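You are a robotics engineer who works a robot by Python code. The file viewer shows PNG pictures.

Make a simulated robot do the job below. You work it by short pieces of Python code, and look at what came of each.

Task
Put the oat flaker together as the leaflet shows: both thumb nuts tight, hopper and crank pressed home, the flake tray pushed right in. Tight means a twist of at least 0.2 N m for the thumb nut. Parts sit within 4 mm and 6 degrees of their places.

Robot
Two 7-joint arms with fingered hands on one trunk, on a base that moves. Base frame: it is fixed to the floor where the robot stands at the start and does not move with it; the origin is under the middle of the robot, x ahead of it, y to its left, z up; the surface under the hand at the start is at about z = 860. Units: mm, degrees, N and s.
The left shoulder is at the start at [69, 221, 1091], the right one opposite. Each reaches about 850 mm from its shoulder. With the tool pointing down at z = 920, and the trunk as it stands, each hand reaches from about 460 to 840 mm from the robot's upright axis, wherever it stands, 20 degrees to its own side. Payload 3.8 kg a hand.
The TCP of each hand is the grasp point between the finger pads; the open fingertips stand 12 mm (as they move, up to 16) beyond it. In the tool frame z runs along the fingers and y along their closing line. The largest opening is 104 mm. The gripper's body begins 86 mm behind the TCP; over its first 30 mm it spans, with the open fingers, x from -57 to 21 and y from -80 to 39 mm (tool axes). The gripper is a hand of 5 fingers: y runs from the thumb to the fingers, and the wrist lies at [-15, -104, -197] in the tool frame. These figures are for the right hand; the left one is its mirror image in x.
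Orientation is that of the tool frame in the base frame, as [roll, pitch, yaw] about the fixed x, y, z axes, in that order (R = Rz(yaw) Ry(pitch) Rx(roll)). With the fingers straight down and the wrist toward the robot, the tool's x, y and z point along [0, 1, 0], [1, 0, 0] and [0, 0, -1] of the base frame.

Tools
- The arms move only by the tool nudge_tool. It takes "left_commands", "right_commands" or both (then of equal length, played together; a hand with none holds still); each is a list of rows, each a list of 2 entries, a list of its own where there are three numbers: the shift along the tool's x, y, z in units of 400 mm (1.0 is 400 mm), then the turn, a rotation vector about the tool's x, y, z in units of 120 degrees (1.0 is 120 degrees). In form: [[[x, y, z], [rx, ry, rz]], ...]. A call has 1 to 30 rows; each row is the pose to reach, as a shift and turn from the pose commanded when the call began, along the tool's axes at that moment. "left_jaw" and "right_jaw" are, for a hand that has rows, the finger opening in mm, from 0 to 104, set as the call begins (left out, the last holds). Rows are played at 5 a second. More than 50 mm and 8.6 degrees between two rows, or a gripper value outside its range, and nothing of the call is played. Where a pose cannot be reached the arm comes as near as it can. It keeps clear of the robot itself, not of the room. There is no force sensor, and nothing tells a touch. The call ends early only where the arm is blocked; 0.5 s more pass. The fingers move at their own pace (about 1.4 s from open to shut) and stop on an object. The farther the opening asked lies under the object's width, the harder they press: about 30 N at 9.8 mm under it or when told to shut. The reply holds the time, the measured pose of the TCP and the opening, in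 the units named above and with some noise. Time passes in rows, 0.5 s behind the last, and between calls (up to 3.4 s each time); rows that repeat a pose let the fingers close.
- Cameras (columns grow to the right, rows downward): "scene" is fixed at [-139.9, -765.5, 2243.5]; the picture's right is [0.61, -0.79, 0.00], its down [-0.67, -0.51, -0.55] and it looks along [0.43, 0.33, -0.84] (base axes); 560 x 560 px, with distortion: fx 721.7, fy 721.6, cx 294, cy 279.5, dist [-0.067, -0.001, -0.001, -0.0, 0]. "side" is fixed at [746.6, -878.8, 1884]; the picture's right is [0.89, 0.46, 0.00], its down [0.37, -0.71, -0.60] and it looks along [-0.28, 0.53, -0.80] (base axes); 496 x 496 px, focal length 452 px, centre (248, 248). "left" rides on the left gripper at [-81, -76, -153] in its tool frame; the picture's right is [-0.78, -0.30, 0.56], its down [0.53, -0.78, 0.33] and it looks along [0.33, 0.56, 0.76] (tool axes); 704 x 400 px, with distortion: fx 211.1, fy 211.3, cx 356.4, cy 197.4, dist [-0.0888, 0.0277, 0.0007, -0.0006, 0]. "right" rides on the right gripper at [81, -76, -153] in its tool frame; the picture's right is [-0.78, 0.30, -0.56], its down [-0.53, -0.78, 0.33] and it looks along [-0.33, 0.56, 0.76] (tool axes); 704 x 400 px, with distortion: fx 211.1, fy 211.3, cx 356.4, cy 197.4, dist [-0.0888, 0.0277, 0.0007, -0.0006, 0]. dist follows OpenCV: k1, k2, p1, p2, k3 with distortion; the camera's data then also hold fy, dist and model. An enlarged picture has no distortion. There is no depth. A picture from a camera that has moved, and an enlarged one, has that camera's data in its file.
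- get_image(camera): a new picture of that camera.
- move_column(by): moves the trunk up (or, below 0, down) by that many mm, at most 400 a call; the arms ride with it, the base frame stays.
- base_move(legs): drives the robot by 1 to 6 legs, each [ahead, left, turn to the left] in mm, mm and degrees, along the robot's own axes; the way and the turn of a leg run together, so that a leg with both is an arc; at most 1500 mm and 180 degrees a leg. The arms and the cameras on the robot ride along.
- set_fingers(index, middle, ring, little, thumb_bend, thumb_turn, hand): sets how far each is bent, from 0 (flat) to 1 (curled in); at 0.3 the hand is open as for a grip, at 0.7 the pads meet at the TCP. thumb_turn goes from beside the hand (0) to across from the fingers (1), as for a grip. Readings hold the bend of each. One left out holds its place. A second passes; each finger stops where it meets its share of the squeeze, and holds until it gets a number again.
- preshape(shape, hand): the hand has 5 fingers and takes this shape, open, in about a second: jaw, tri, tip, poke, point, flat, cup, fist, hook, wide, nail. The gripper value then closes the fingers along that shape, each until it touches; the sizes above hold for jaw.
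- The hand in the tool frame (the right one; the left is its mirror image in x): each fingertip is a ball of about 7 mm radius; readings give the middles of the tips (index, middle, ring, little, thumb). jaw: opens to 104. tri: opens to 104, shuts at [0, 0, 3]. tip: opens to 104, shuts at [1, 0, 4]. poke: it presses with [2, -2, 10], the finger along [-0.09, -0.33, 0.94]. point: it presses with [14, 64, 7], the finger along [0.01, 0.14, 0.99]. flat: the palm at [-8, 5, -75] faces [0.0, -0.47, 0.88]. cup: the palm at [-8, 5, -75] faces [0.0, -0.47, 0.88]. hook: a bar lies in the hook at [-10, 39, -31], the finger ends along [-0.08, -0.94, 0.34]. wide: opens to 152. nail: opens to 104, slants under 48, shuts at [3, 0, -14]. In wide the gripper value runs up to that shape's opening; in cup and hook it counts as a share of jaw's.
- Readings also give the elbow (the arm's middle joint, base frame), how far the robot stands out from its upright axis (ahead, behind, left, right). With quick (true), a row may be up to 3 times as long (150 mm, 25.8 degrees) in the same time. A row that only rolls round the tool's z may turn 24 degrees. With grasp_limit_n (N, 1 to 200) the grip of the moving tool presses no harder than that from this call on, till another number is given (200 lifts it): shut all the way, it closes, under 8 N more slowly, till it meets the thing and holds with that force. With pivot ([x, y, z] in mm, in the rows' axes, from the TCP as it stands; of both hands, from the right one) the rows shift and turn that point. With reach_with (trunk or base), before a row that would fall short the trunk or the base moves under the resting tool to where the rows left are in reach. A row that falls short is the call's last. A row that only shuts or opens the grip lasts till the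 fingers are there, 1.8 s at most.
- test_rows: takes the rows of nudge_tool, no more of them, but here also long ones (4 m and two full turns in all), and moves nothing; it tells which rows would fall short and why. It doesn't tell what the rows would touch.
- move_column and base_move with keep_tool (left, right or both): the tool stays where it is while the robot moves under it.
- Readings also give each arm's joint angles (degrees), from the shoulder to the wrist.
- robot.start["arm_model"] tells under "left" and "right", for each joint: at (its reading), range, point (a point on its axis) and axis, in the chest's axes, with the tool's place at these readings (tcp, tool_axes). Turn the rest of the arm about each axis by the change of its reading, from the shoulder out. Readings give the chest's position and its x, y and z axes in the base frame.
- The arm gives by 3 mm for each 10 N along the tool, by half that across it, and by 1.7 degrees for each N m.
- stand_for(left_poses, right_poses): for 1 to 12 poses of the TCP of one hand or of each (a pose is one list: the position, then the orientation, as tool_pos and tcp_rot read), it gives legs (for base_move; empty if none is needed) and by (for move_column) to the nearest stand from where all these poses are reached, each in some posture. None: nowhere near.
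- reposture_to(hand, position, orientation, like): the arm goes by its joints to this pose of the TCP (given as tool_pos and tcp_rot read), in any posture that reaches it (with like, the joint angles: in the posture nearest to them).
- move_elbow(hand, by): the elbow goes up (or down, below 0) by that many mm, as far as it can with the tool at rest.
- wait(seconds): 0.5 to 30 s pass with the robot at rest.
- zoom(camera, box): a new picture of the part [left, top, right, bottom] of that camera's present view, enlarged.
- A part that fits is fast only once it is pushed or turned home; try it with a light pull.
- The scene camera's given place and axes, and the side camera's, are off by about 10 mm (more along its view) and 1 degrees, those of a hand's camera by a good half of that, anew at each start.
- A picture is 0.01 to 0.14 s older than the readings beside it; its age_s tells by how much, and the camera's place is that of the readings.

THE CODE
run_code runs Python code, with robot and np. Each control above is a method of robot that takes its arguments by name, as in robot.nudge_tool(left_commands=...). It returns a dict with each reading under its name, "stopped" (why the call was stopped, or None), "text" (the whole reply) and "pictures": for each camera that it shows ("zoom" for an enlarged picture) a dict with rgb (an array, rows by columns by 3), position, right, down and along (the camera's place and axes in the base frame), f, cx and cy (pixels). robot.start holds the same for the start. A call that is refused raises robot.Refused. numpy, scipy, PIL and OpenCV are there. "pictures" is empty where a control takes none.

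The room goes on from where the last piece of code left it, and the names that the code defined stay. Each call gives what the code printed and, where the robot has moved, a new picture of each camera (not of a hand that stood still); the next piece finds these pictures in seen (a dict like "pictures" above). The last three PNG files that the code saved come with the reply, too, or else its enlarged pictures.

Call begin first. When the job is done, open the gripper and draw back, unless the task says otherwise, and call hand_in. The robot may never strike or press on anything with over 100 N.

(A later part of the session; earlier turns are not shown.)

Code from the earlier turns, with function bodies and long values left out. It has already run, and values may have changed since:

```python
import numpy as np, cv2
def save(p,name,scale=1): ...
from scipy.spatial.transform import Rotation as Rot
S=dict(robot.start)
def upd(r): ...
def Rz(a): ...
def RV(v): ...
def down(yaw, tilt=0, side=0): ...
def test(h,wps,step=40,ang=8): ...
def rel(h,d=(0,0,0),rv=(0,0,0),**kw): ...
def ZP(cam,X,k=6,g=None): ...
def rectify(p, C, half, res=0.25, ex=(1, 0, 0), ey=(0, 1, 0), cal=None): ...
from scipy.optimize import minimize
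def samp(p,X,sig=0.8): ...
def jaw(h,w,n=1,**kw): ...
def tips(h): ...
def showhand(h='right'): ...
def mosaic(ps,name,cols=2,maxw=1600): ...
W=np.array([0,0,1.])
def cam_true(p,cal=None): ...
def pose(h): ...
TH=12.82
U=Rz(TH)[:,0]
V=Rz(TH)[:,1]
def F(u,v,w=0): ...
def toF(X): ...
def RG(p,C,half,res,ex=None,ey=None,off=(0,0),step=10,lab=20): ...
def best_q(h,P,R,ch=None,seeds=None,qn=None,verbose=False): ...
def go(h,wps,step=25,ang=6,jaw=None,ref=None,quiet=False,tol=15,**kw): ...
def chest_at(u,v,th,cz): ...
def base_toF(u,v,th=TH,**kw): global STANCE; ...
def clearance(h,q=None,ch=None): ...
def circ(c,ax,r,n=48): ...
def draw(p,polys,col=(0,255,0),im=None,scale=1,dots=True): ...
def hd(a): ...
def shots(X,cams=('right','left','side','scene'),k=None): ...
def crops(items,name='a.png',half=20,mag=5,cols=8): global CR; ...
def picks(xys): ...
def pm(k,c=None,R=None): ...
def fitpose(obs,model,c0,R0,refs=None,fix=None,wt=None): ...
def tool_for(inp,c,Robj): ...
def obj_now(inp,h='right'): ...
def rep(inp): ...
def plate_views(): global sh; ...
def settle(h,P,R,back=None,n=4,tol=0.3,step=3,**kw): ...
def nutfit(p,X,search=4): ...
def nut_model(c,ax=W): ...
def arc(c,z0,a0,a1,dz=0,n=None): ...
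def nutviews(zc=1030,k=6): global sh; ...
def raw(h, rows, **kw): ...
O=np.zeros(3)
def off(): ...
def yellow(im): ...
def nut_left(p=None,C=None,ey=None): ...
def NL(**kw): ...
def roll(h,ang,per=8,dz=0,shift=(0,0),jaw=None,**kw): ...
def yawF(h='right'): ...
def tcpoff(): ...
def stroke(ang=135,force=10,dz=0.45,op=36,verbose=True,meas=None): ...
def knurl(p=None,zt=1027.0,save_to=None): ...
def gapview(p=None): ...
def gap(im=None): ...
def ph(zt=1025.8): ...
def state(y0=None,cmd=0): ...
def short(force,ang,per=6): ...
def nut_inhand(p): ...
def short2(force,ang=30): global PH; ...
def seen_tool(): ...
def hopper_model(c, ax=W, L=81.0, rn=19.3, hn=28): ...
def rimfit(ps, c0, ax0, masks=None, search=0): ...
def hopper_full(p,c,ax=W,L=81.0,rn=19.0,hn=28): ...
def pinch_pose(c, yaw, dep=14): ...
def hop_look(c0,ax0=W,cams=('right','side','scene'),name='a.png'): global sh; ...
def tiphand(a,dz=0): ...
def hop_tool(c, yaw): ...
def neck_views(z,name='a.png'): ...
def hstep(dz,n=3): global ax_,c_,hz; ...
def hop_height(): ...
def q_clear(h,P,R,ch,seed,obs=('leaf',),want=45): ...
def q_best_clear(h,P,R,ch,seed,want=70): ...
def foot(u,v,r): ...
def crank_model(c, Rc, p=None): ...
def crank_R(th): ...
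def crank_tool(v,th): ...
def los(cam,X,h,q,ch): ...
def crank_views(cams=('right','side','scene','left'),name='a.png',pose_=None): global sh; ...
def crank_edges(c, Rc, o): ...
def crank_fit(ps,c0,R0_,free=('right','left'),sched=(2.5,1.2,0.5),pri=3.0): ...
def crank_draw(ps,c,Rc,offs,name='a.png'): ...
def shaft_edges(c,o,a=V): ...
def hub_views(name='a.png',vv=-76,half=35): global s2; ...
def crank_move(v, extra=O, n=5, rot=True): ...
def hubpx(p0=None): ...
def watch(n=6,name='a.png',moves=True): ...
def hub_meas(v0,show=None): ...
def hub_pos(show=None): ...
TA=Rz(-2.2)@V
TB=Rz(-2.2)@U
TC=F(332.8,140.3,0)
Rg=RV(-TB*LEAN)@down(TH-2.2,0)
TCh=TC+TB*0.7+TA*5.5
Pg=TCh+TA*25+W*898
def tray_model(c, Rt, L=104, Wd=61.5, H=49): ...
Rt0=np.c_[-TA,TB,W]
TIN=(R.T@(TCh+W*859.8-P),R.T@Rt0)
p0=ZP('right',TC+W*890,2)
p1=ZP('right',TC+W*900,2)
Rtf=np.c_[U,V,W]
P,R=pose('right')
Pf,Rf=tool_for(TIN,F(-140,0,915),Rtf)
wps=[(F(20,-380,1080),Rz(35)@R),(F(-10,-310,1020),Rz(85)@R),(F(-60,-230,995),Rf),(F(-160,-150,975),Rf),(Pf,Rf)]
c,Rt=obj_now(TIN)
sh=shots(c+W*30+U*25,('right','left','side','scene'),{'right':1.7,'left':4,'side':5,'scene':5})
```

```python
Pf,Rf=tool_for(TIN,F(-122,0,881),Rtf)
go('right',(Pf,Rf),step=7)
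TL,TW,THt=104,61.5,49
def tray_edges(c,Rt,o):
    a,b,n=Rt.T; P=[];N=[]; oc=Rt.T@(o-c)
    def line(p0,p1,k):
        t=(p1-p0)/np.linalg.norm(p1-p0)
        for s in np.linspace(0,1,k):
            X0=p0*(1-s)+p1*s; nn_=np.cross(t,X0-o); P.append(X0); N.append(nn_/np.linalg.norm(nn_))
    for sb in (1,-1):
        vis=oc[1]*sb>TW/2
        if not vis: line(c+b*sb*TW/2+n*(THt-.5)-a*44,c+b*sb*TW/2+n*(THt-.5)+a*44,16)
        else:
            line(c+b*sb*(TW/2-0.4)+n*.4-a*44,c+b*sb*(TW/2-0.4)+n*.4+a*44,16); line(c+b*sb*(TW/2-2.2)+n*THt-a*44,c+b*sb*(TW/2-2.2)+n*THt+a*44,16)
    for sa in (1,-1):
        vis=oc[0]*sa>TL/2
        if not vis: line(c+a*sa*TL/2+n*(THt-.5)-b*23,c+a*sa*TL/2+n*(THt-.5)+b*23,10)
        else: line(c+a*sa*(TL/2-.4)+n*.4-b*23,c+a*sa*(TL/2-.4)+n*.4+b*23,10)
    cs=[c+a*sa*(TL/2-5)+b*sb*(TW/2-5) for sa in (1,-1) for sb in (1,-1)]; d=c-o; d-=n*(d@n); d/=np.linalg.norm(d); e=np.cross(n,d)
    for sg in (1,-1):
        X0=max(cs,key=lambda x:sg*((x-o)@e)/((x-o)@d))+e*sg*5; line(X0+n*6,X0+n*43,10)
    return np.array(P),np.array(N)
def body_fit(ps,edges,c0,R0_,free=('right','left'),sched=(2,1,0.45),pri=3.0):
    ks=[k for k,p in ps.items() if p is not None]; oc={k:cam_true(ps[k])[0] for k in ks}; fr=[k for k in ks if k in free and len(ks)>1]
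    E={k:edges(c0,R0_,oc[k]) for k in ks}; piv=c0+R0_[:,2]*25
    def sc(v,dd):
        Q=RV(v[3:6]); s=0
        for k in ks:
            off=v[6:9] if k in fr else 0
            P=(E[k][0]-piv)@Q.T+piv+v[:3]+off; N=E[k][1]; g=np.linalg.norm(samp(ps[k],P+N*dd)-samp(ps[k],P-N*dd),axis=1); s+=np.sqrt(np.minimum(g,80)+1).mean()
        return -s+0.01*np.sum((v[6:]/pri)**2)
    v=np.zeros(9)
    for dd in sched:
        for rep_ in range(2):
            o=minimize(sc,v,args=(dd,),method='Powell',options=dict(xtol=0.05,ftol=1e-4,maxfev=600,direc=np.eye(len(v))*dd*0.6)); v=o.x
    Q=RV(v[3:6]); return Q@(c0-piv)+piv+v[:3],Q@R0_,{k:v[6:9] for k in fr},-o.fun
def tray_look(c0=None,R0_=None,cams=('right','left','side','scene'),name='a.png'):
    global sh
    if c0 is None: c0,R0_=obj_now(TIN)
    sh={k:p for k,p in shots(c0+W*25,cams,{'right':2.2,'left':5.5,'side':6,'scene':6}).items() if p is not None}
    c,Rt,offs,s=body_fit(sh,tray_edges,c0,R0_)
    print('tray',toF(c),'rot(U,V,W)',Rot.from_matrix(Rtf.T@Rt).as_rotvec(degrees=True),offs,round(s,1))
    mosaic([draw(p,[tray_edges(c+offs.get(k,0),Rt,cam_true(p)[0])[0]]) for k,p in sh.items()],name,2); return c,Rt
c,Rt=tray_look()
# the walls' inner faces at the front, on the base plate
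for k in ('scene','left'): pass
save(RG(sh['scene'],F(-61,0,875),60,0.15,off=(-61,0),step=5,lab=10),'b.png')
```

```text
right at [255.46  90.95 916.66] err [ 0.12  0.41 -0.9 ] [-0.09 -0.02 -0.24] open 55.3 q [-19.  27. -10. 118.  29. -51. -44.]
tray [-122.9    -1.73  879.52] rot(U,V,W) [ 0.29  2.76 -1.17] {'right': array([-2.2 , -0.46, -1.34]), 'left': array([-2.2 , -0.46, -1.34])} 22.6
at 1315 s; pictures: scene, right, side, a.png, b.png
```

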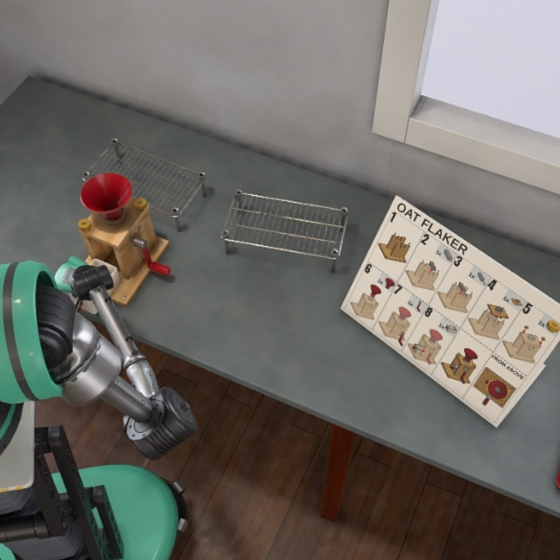

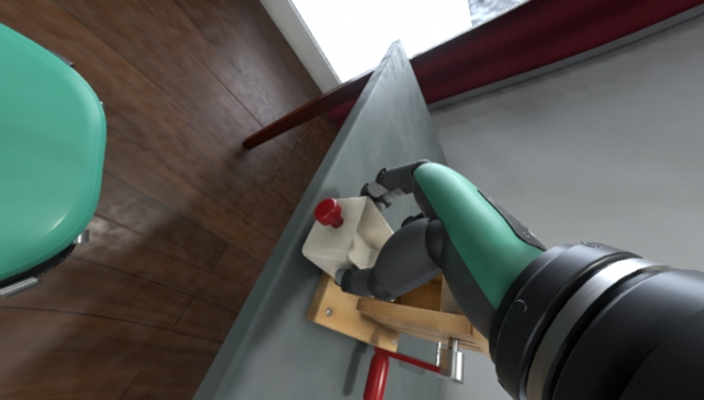

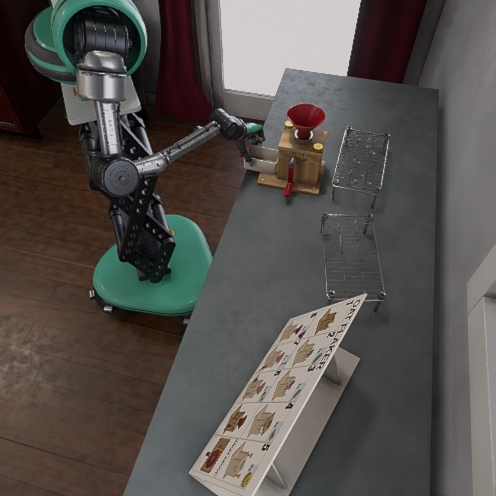

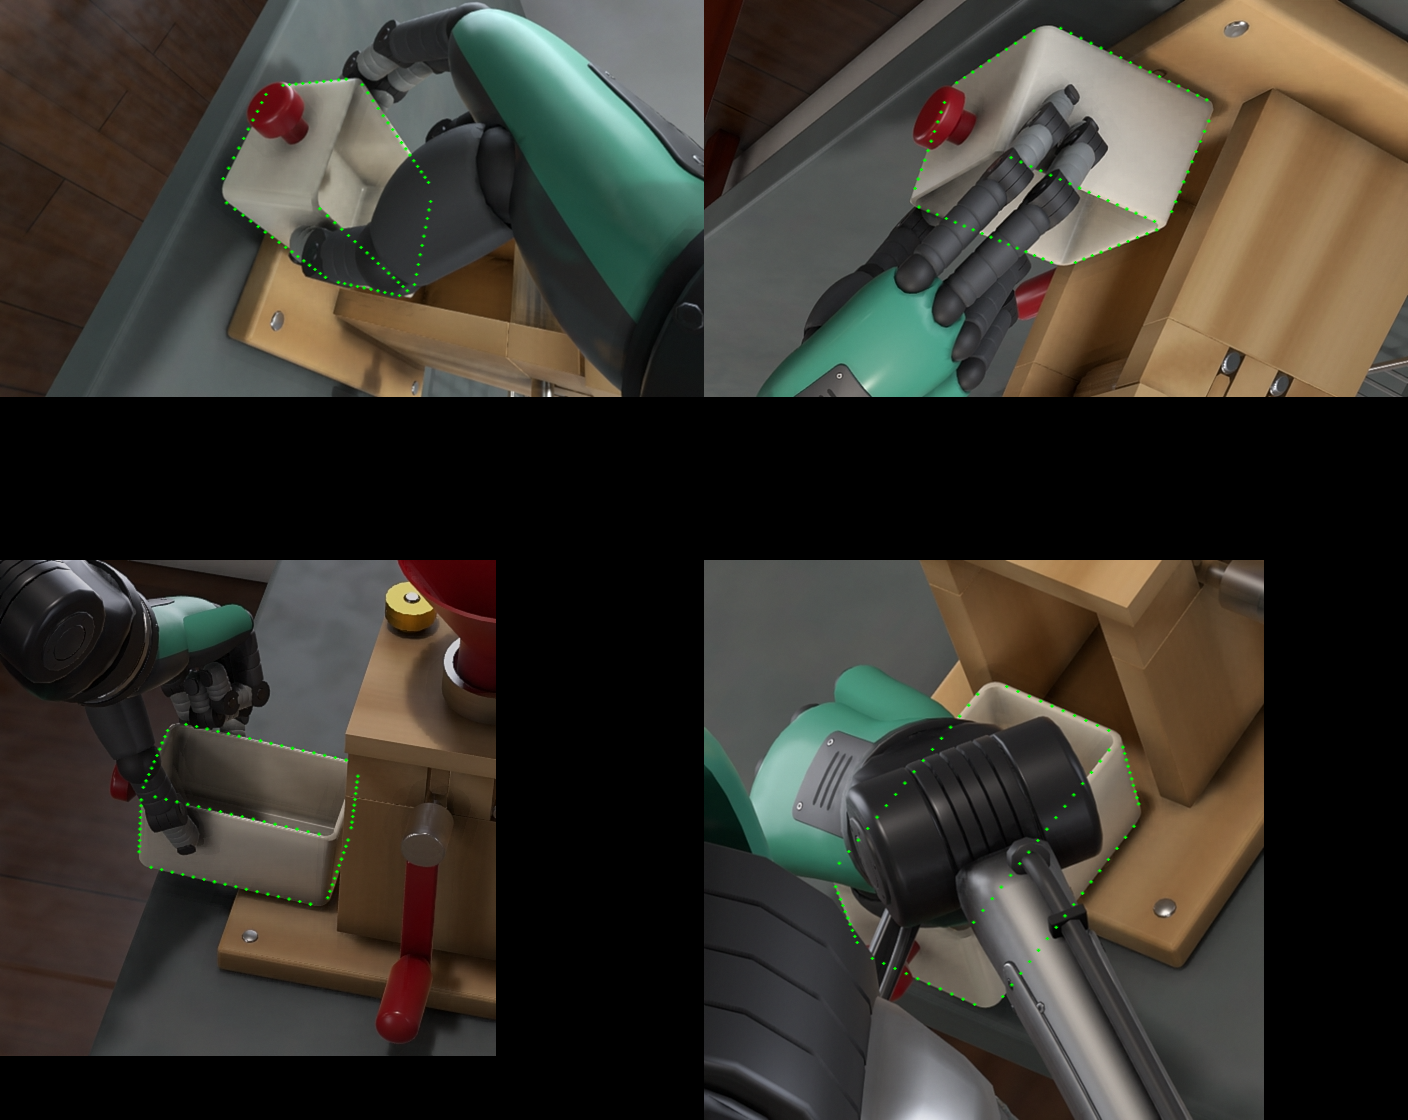

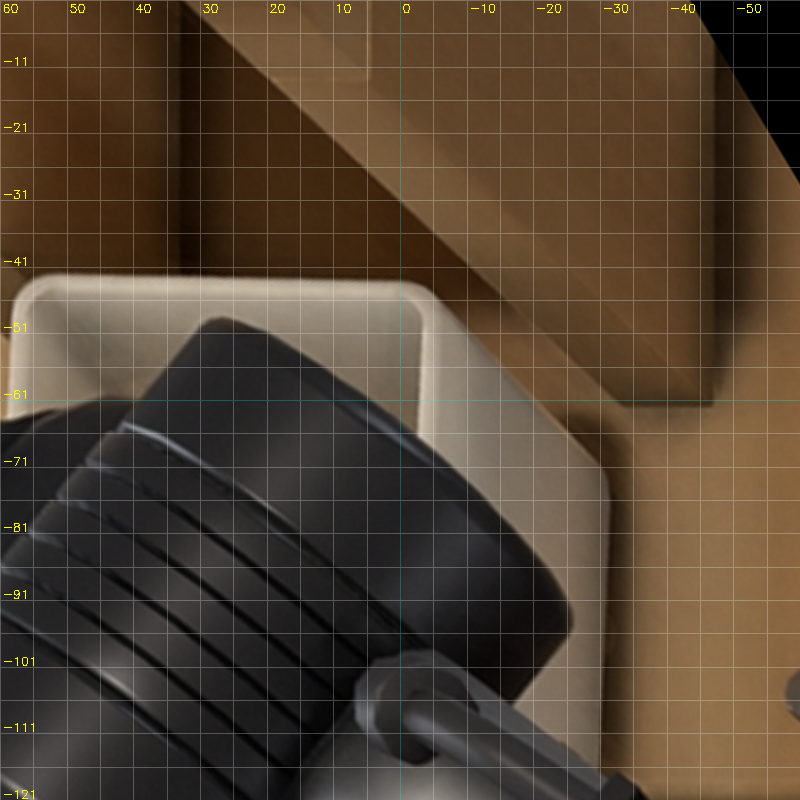

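```python
def body_move(cn,Rn,ct,Rtg,n=5):
    P,R=pose('right'); w=Rot.from_matrix(Rtg@Rn.T).as_rotvec(degrees=True); d=ct-cn
    raw('right',[(d*k/n+(cn-P)-RV(w*k/n)@(cn-P),w*k/n) for k in range(1,n+1)])
body_move(c,Rt,F(-119,0,878.5),Rtf)
c,Rt=tray_look(F(-119,0,878.5),Rtf,name='b.png')
e=Rot.from_matrix(Rtf.T@Rt).as_rotvec(degrees=True); rear=toF(c+Rt[:,0]*52); print('rear',rear)
if abs(rear[1])<1.5 and abs(e[2])<1.2:
    body_move(c,Rt,F(-89,0,877.5),Rtf,n=15)
    c,Rt=tray_look(F(-89,0,877.5),Rtf)
```

```text
tray [-119.19   -0.41  877.76] rot(U,V,W) [-0.3   1.03  0.78] {'right': array([-3.43,  0.3 , -0.52]), 'left': array([-3.43,  0.3 , -0.52])} 22.2
rear [-67.2    0.3  876.82]
tray [-89.23   0.71 876.04] rot(U,V,W) [-0.17  0.61 -1.63] {'right': array([-3.69, -1.05,  0.39]), 'left': array([-3.69, -1.05,  0.39])} 17.7
at 1320 s; pictures: scene, right, side, b.png, a.png
```

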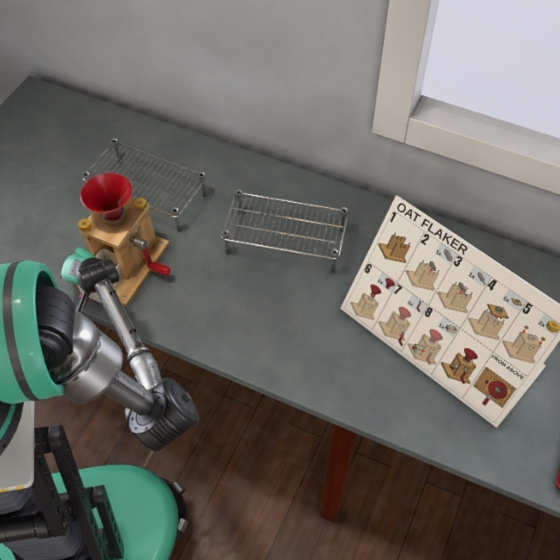

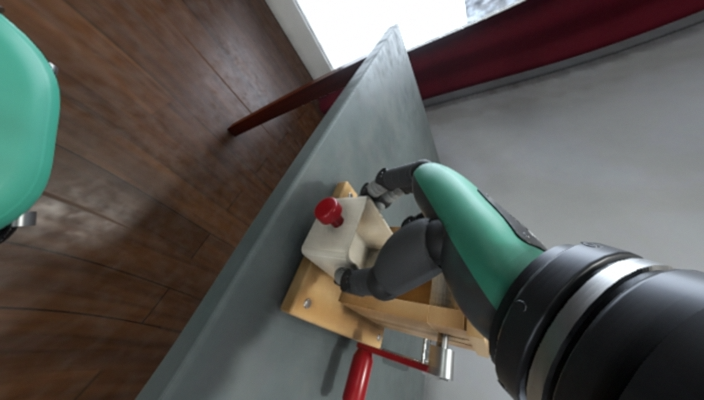

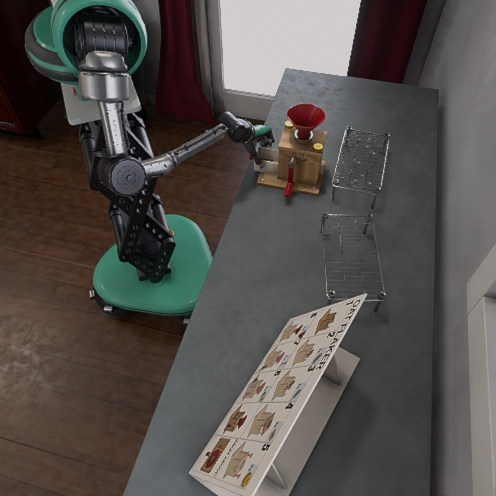

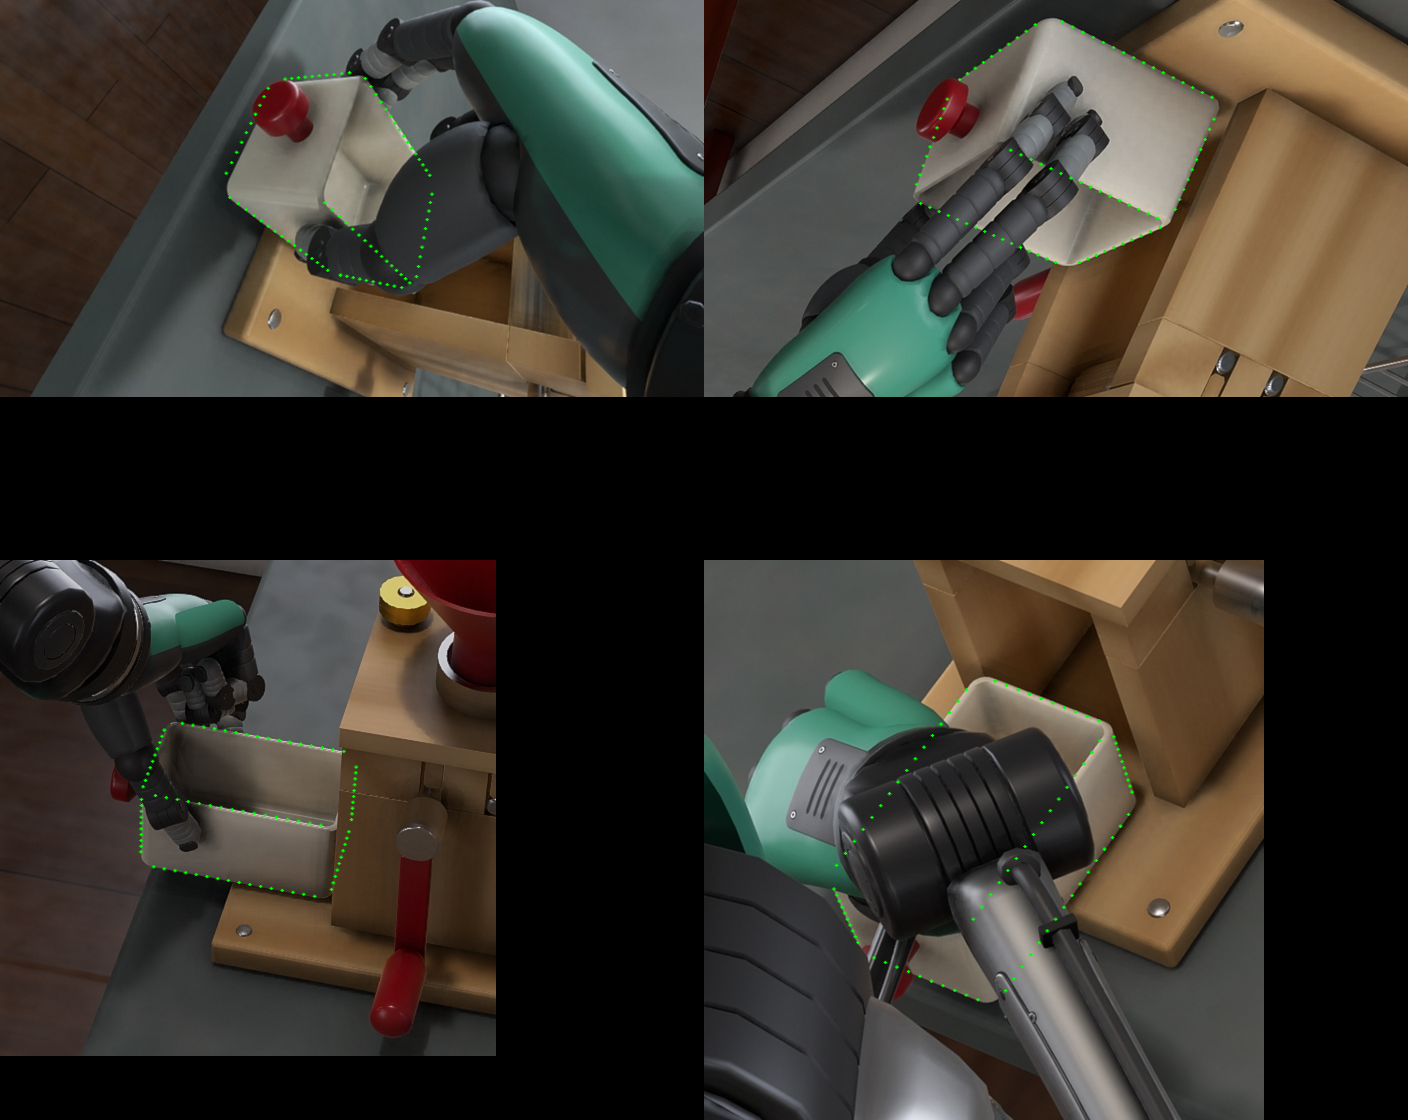

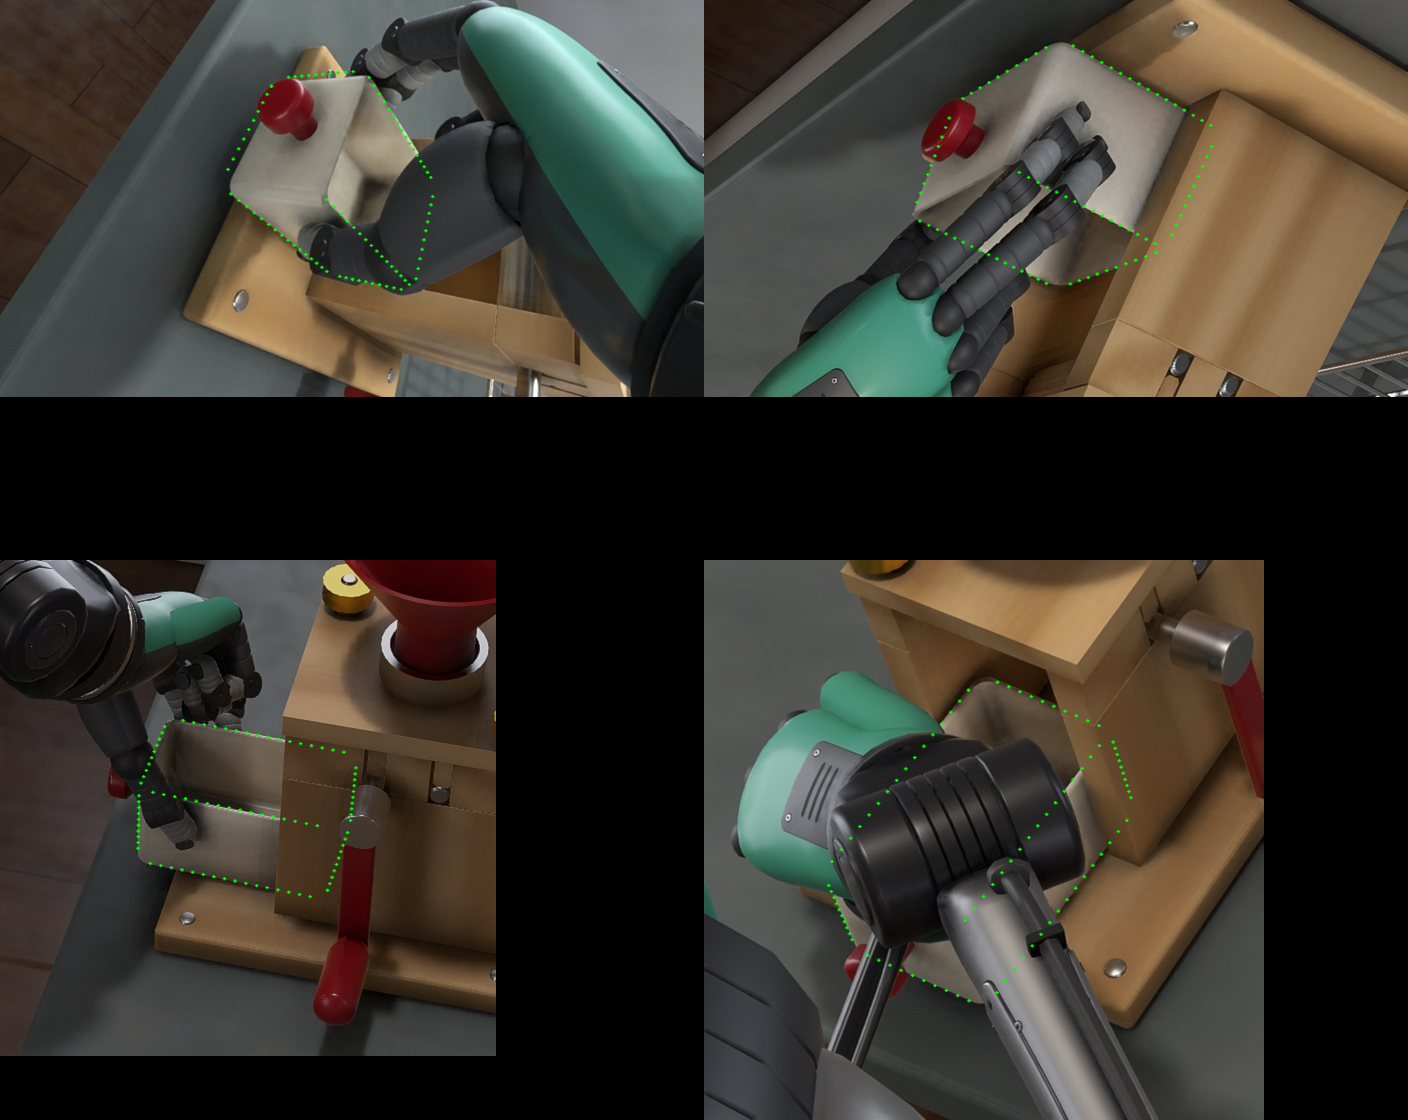

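```python
raw('right',[(U*2,O),(U*4,O),(U*6,O),(U*6-W*1,O),(U*6-W*1.8,O)])
jaw('right',64,3); jaw('right',80,3); showhand()
P,R=pose('right'); go('right',(P-R[:,2]*45,R),step=7)
print(np.round(S['right_joint angles']))
for (u,v,th) in [(-560,-60,35),(-640,100,10),(-640,200,0),(-600,150,5)]:
    ch=chest_at(u,v,TH+th,1375); out=[]
    for P_,R_ in ((F(-185,0,912),down(TH,40)),(F(-85,0,912),down(TH,40))):
        cc,q,e,el=best_q('right',P_,R_,ch,seeds=[[0,40,-30,100,-30,-40,60]])
        out.append((np.round(q).astype(int).tolist(),round(e),clearance('right',q,ch)))
    print((u,v,th),*out)
```

```text
tri 79.2 [0.4, 0.39, 0.95, 0.96, 0.39, 0.99] [[7.9, 47.5, 3.9], [-9.5, 46.8, 4.1], [-25.7, -7.6, -56.5], [-36.0, -9.3, -62.5], [-0.3, -47.4, 1.9]]
right at [273.26  95.01 954.36] err [1.06 0.62 1.88] [ 0.02 -0.1   0.1 ] open 79.2 q [-17.  28.  -9. 122.  27. -54. -43.]
[-17.  28.  -9. 122.  27. -54. -43.]
(-560, -60, 35) ([-8, 24, -56, 100, -68, -89, 104], 0, {'table': (77, 'flange')}) ([-1, 27, -49, 95, -60, -79, 103], 0, {'flaker': (118, 'flange'), 'table': (77, 'flange')})
(-640, 100, 10) ([-6, 34, -47, 100, -66, -54, 103], 0, {'table': (77, 'flange')}) ([6, 28, -43, 84, -61, -43, 101], 0, {'flaker': (118, 'flange'), 'table': (77, 'flange')})
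(-640, 200, 0) ([-6, 39, -41, 97, -68, -38, 108], 0, {'table': (77, 'flange')}) ([8, 29, -39, 79, -65, -28, 104], 0, {'flaker': (118, 'flange'), 'table': (77, 'flange')})
(-600, 150, 5) ([-12, 40, -45, 104, -69, -50, 107], 0, {'table': (77, 'flange')}) ([1, 32, -41, 90, -64, -39, 102], 0, {'flaker': (118, 'flange'), 'table': (77, 'flange')})
at 1326 s; pictures: scene, right, side
```

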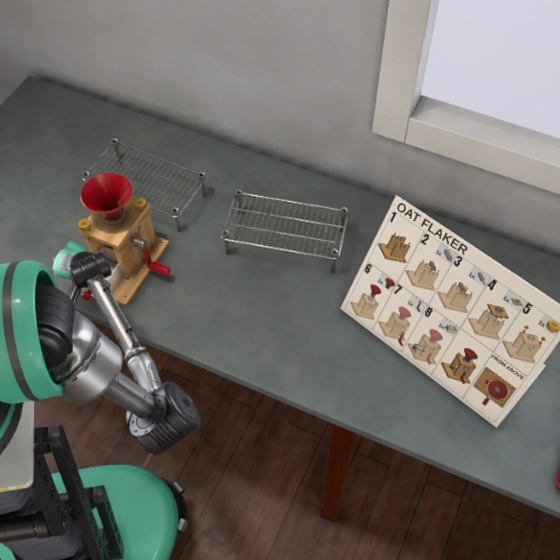

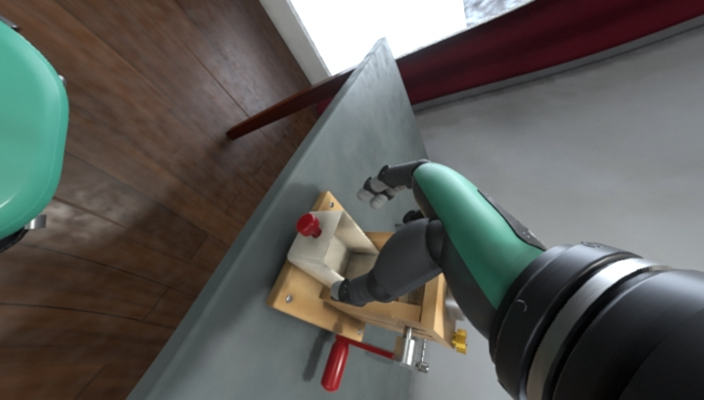

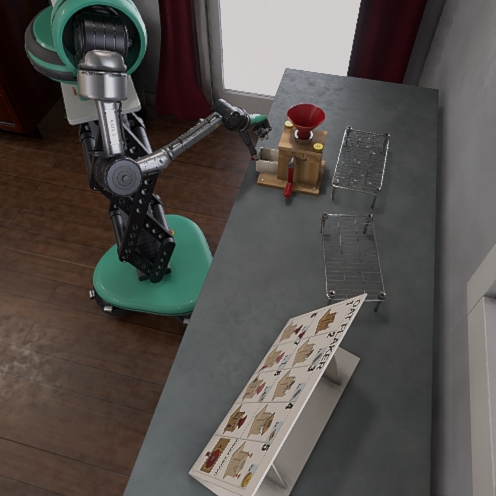

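```python
rel('right',W*30-U*8,step=10)
base_toF(-640,100,TH+10)
upd(robot.preshape(shape='tri',hand='right')); jaw('right',0,8,grasp_limit_n=15); showhand()
Rq=down(TH,45)
P,R=pose('right'); print(toF(P))
wps=[(F(-200,-10,985),down(TH+30,20)),(F(-205,0,950),Rq)]
print(test('right',wps)); go('right',wps,step=14,ang=5)
c,Rt=tray_look(F(-83,0,875),Rtf,cams=('right','left','side','scene'))
zk=ZP('side',F(-145,0,905),6); save(RG(zk,F(-140,0,905),45,0.12,ex=W,ey=-U,off=(905,140),step=5,lab=10),'b.png')
```

```text
right at [266.36  94.32 981.76] err [ 0.9   1.09 -2.6 ] [-0.02  0.1  -0.  ] open 79.2 q [-17.  29.  -8. 127.  27. -59. -41.]
base [-247.2   74.3   22.6] [431.0, 370.0, 567.0, 431.0] R [180.8, 42.3, 982.6] L [-47.9, 485.0, 1339.4]
tri 0.1 [0.71, 0.72, 1.0, 1.0, 0.71, 1.0] [[7.6, 2.2, 4.2], [-8.1, 0.1, 2.6], [-24.9, -5.6, -66.2], [-37.1, -4.9, -70.4], [0.7, -3.1, 2.1]]
[-230.12  -28.33  983.66]
every row is in reach
right fingertips at the last pose, as now bent (base frame): [[201.0, 86.0, 948.0], [204.0, 70.0, 948.0], [156.0, 42.0, 992.0], [155.0, 29.0, 995.0], [198.0, 77.0, 945.0]]
right at [201.53  79.66 948.66] err [ 1.46  1.06 -1.34] [-0.12  0.08 -0.14] open 0.1 q [-15.  30. -38. 108. -77. -52. 101.]
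tray [-83.23  -0.12 874.95] rot(U,V,W) [ 0.07 -0.3   0.49] {'right': array([1.11, 0.01, 0.77]), 'left': array([1.11, 0.01, 0.77])} 20.6
at 1343 s; pictures: scene, right, left, side, a.png, b.png
```

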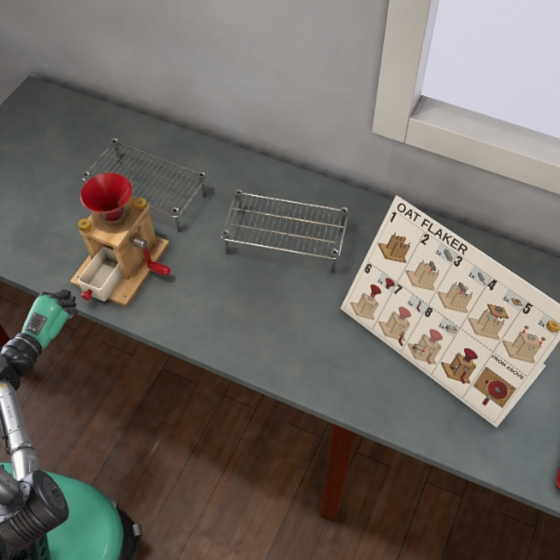

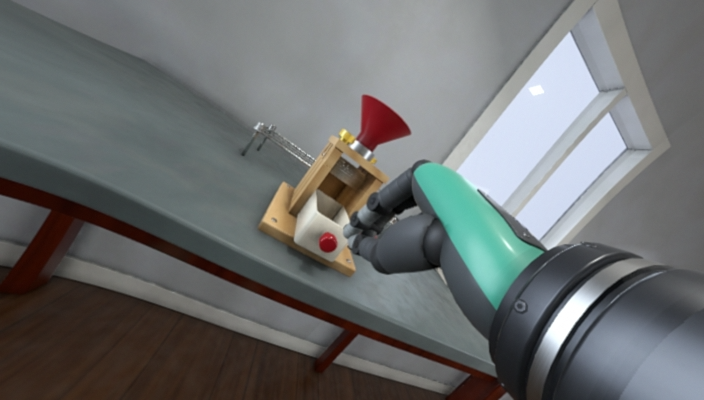

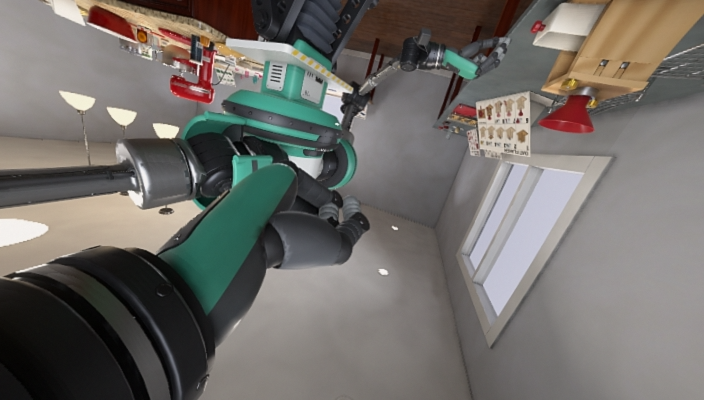

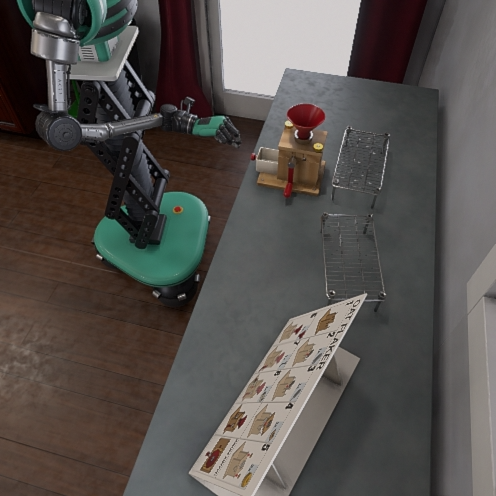

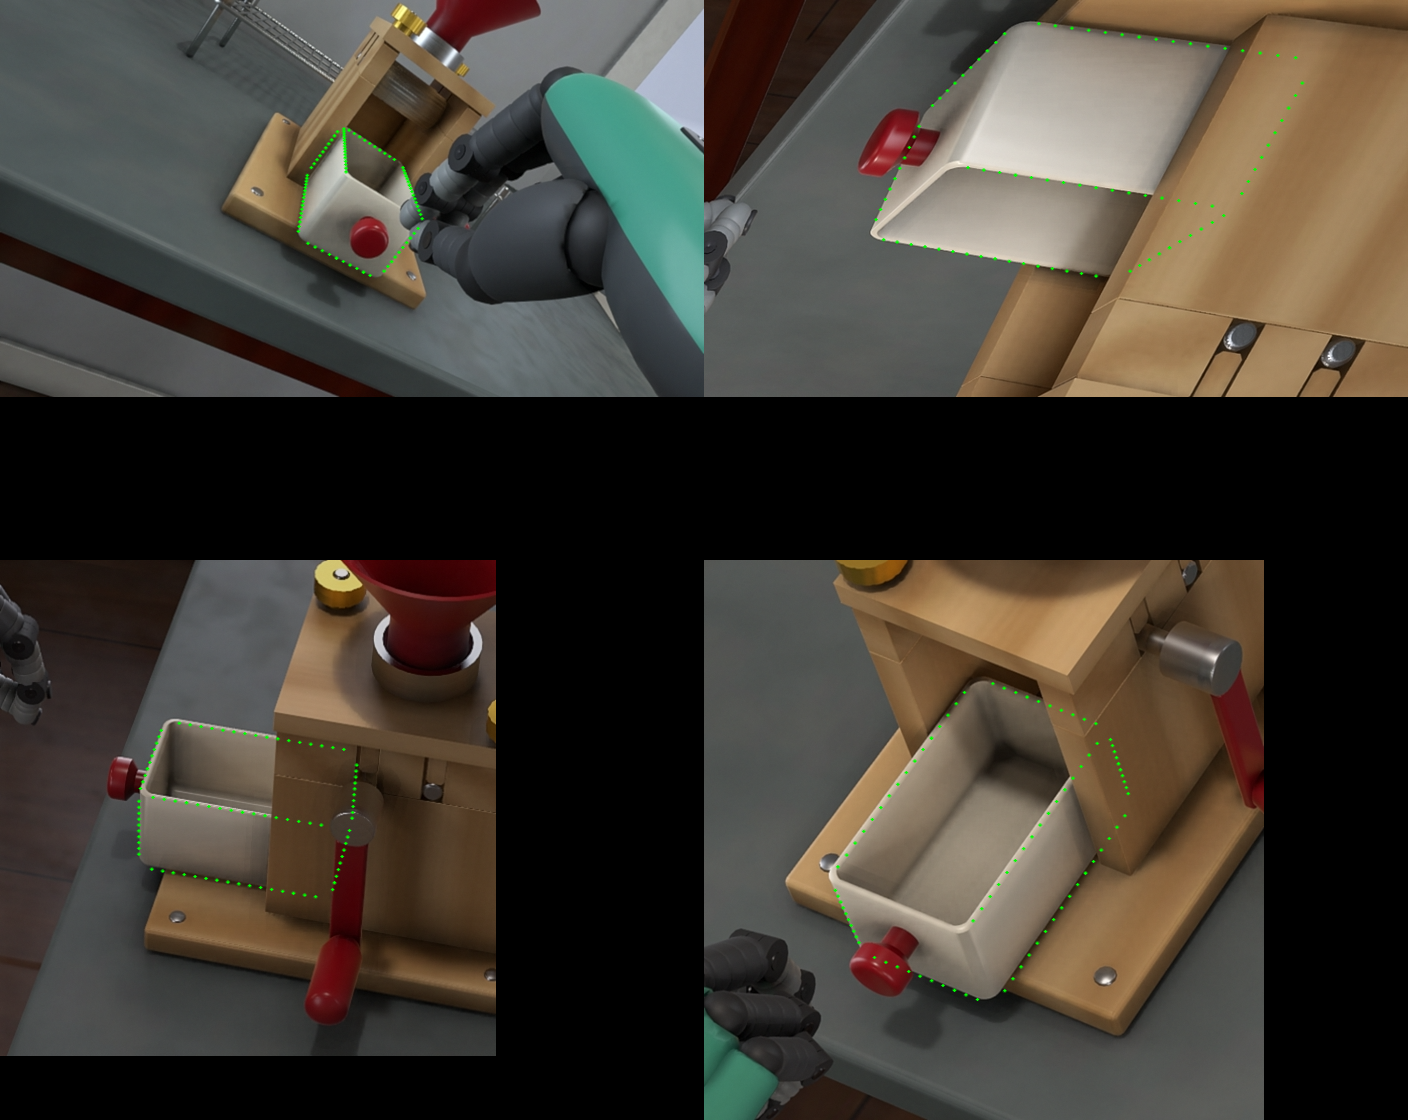

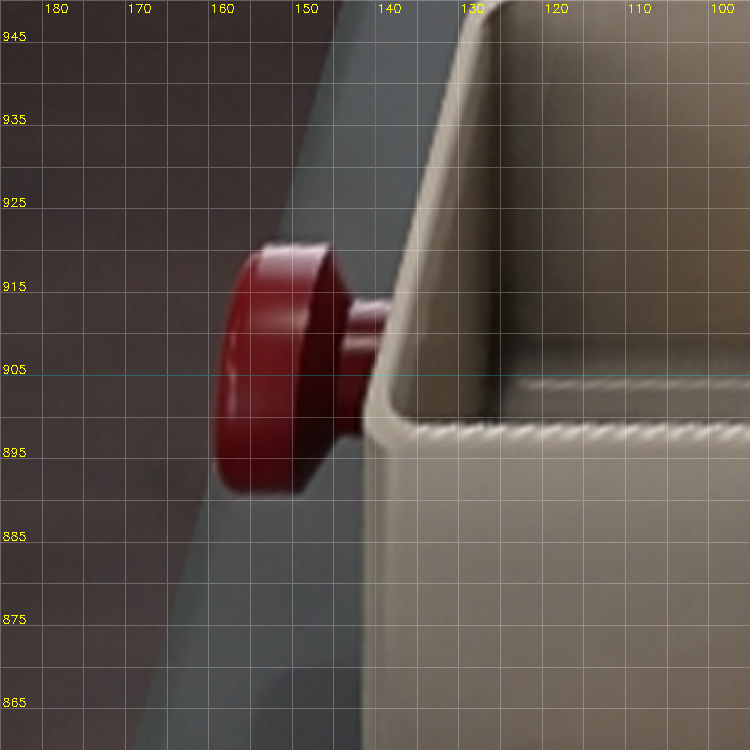

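```python
go('right',[(F(-190,0,912),Rq),(F(-178,0,907),Rq)],step=8)
go('right',(F(-140,0,907),Rq),step=4)
def knob_pos(show=None,u0=-100):
    p=ZP('side',F(u0,0,905),6); im=rectify(p,F(u0,0,906),45,0.1,W,-U).astype(float); red=((im[...,0]-im[...,1])/(im.sum(2)/3+15))>0.55
    # rear edge of the knob's head at its top
    if show is not None: show.append(RG(p,F(u0,0,905),45,0.15,ex=W,ey=-U,off=(905,-u0),step=5,lab=10))
    xs=np.where(red[330:360].any(0))[0]; return np.round(u0-45+(xs.max()+1)*0.1,1) if len(xs) else None
ims=[]; print(knob_pos(ims,-120))
go('right',(F(-101,0,907),Rq),step=4); print(knob_pos(ims,-85))
mosaic(ims,'a.png',2)
```

```text
right at [226.64  84.51 907.56] err [ 0.25 -0.08  0.56] [-0.22  0.05 -0.14] open 0.1 q [-10.  27. -39.  95. -81. -49. 108.]
right at [263.56  93.03 907.46] err [0.11 0.01 0.46] [ 0.14 -0.17  0.26] open 0.1 q [ -4.  25. -38.  90. -80. -46. 109.]
-114.7
right at [300.48 101.35 907.06] err [-1.   -0.32  0.06] [0.19 0.04 0.26] open 0.1 q [  1.  23. -37.  84. -78. -42. 109.]
-75.9
at 1350 s; pictures: scene, right, side, a.png
```

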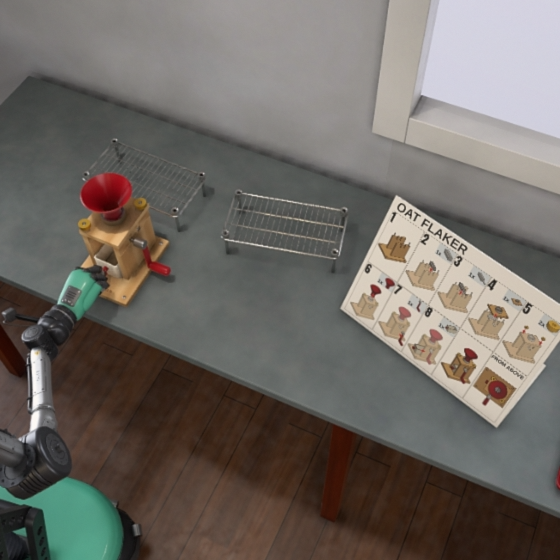

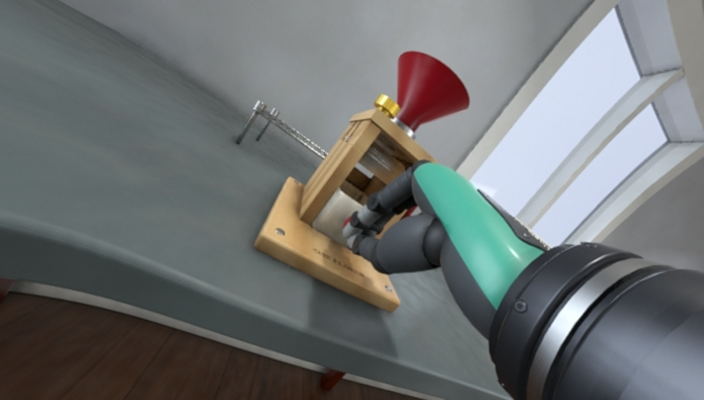

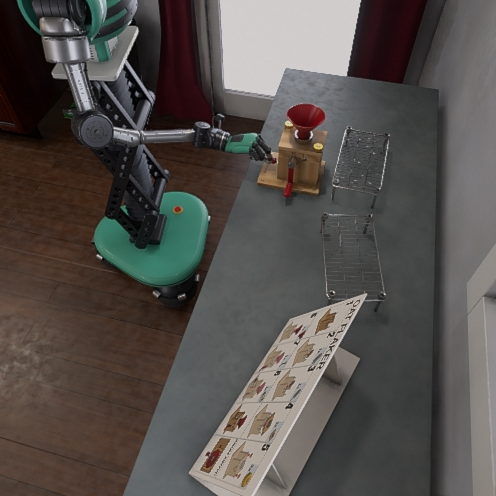

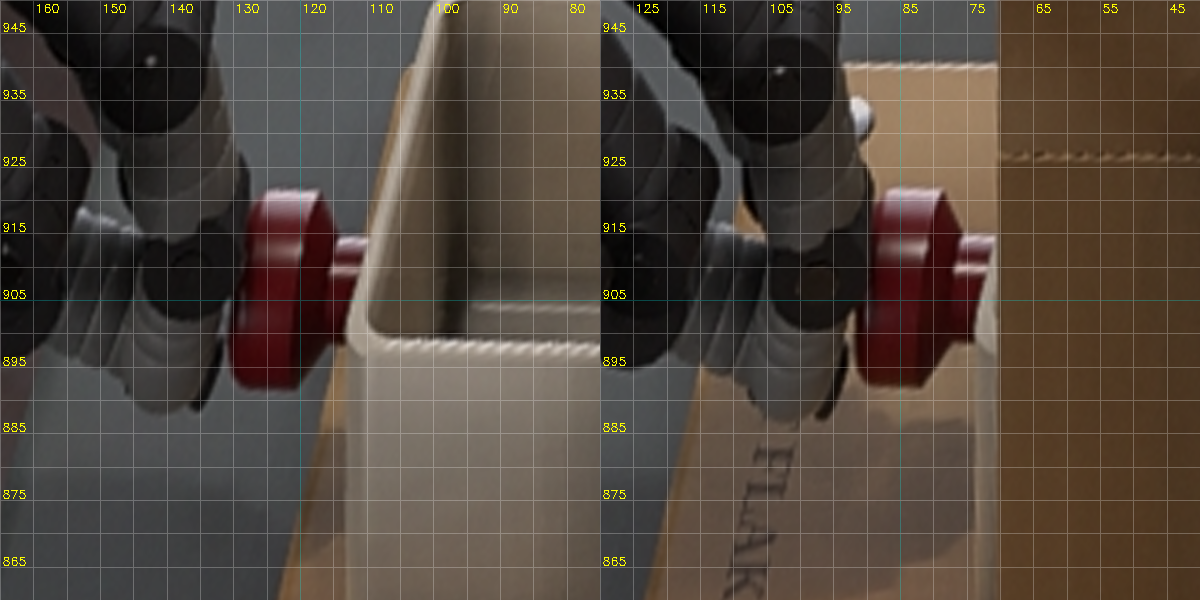

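```python
def knob_face(show=None,u0=-85):
    p=ZP('side',F(u0,0,905),6); im=rectify(p,F(u0,0,906),45,0.1,W,-U).astype(float); red=((im[...,0]-im[...,1])/(im.sum(2)/3+15))>0.8
    if show is not None: show.append(RG(p,F(u0,0,905),30,0.15,ex=W,ey=-U,off=(905,-u0),step=5,lab=10))
    xs=np.where(red[500:540].sum(0)>20)[0]; return np.round(u0-45+xs.min()*0.1,1) if len(xs) else None
ims=[]; k0=knob_face(ims); print(0,k0); cu=0; lag=0
for i in range(8):
    raw('right',[(U*k,O) for k in (1,2,3)]); cu+=3; k1=knob_face(ims)
    print(cu,k1,np.round(toF(pose('right')[0]),1),tips('right')[[0,1,4]].tolist())
    if cu-(k1-k0)>4.5: break
mosaic(ims,'a.png',4)
```

```text
0 -91.3
3 -88.3 [-99.   -0.2 906.7] [[7.6, 2.2, 4.2], [-8.1, 0.1, 2.6], [0.7, -3.1, 2.1]]
6 -85.4 [-96.6   0.6 907.3] [[7.6, 2.2, 4.2], [-8.1, 0.1, 2.6], [0.7, -3.1, 2.1]]
9 -82.9 [-93.8  -0.3 906.1] [[7.6, 2.2, 4.2], [-8.1, 0.1, 2.6], [0.7, -3.1, 2.1]]
12 -80.4 [-91.1  -0.7 906.7] [[7.6, 2.2, 4.2], [-8.1, 0.1, 2.6], [0.7, -3.1, 2.1]]
15 -78.8 [-87.9  -1.1 906.2] [[7.8, 0.9, 2.7], [-9.5, 0.5, 3.0], [0.7, -3.1, 2.1]]
18 -78.5 [-88.1  -0.8 907.4] [[8.1, 0.2, 3.1], [-9.5, 0.5, 3.0], [-0.2, -4.2, 1.9]]
at 1355 s; pictures: scene, right, side, a.png
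```

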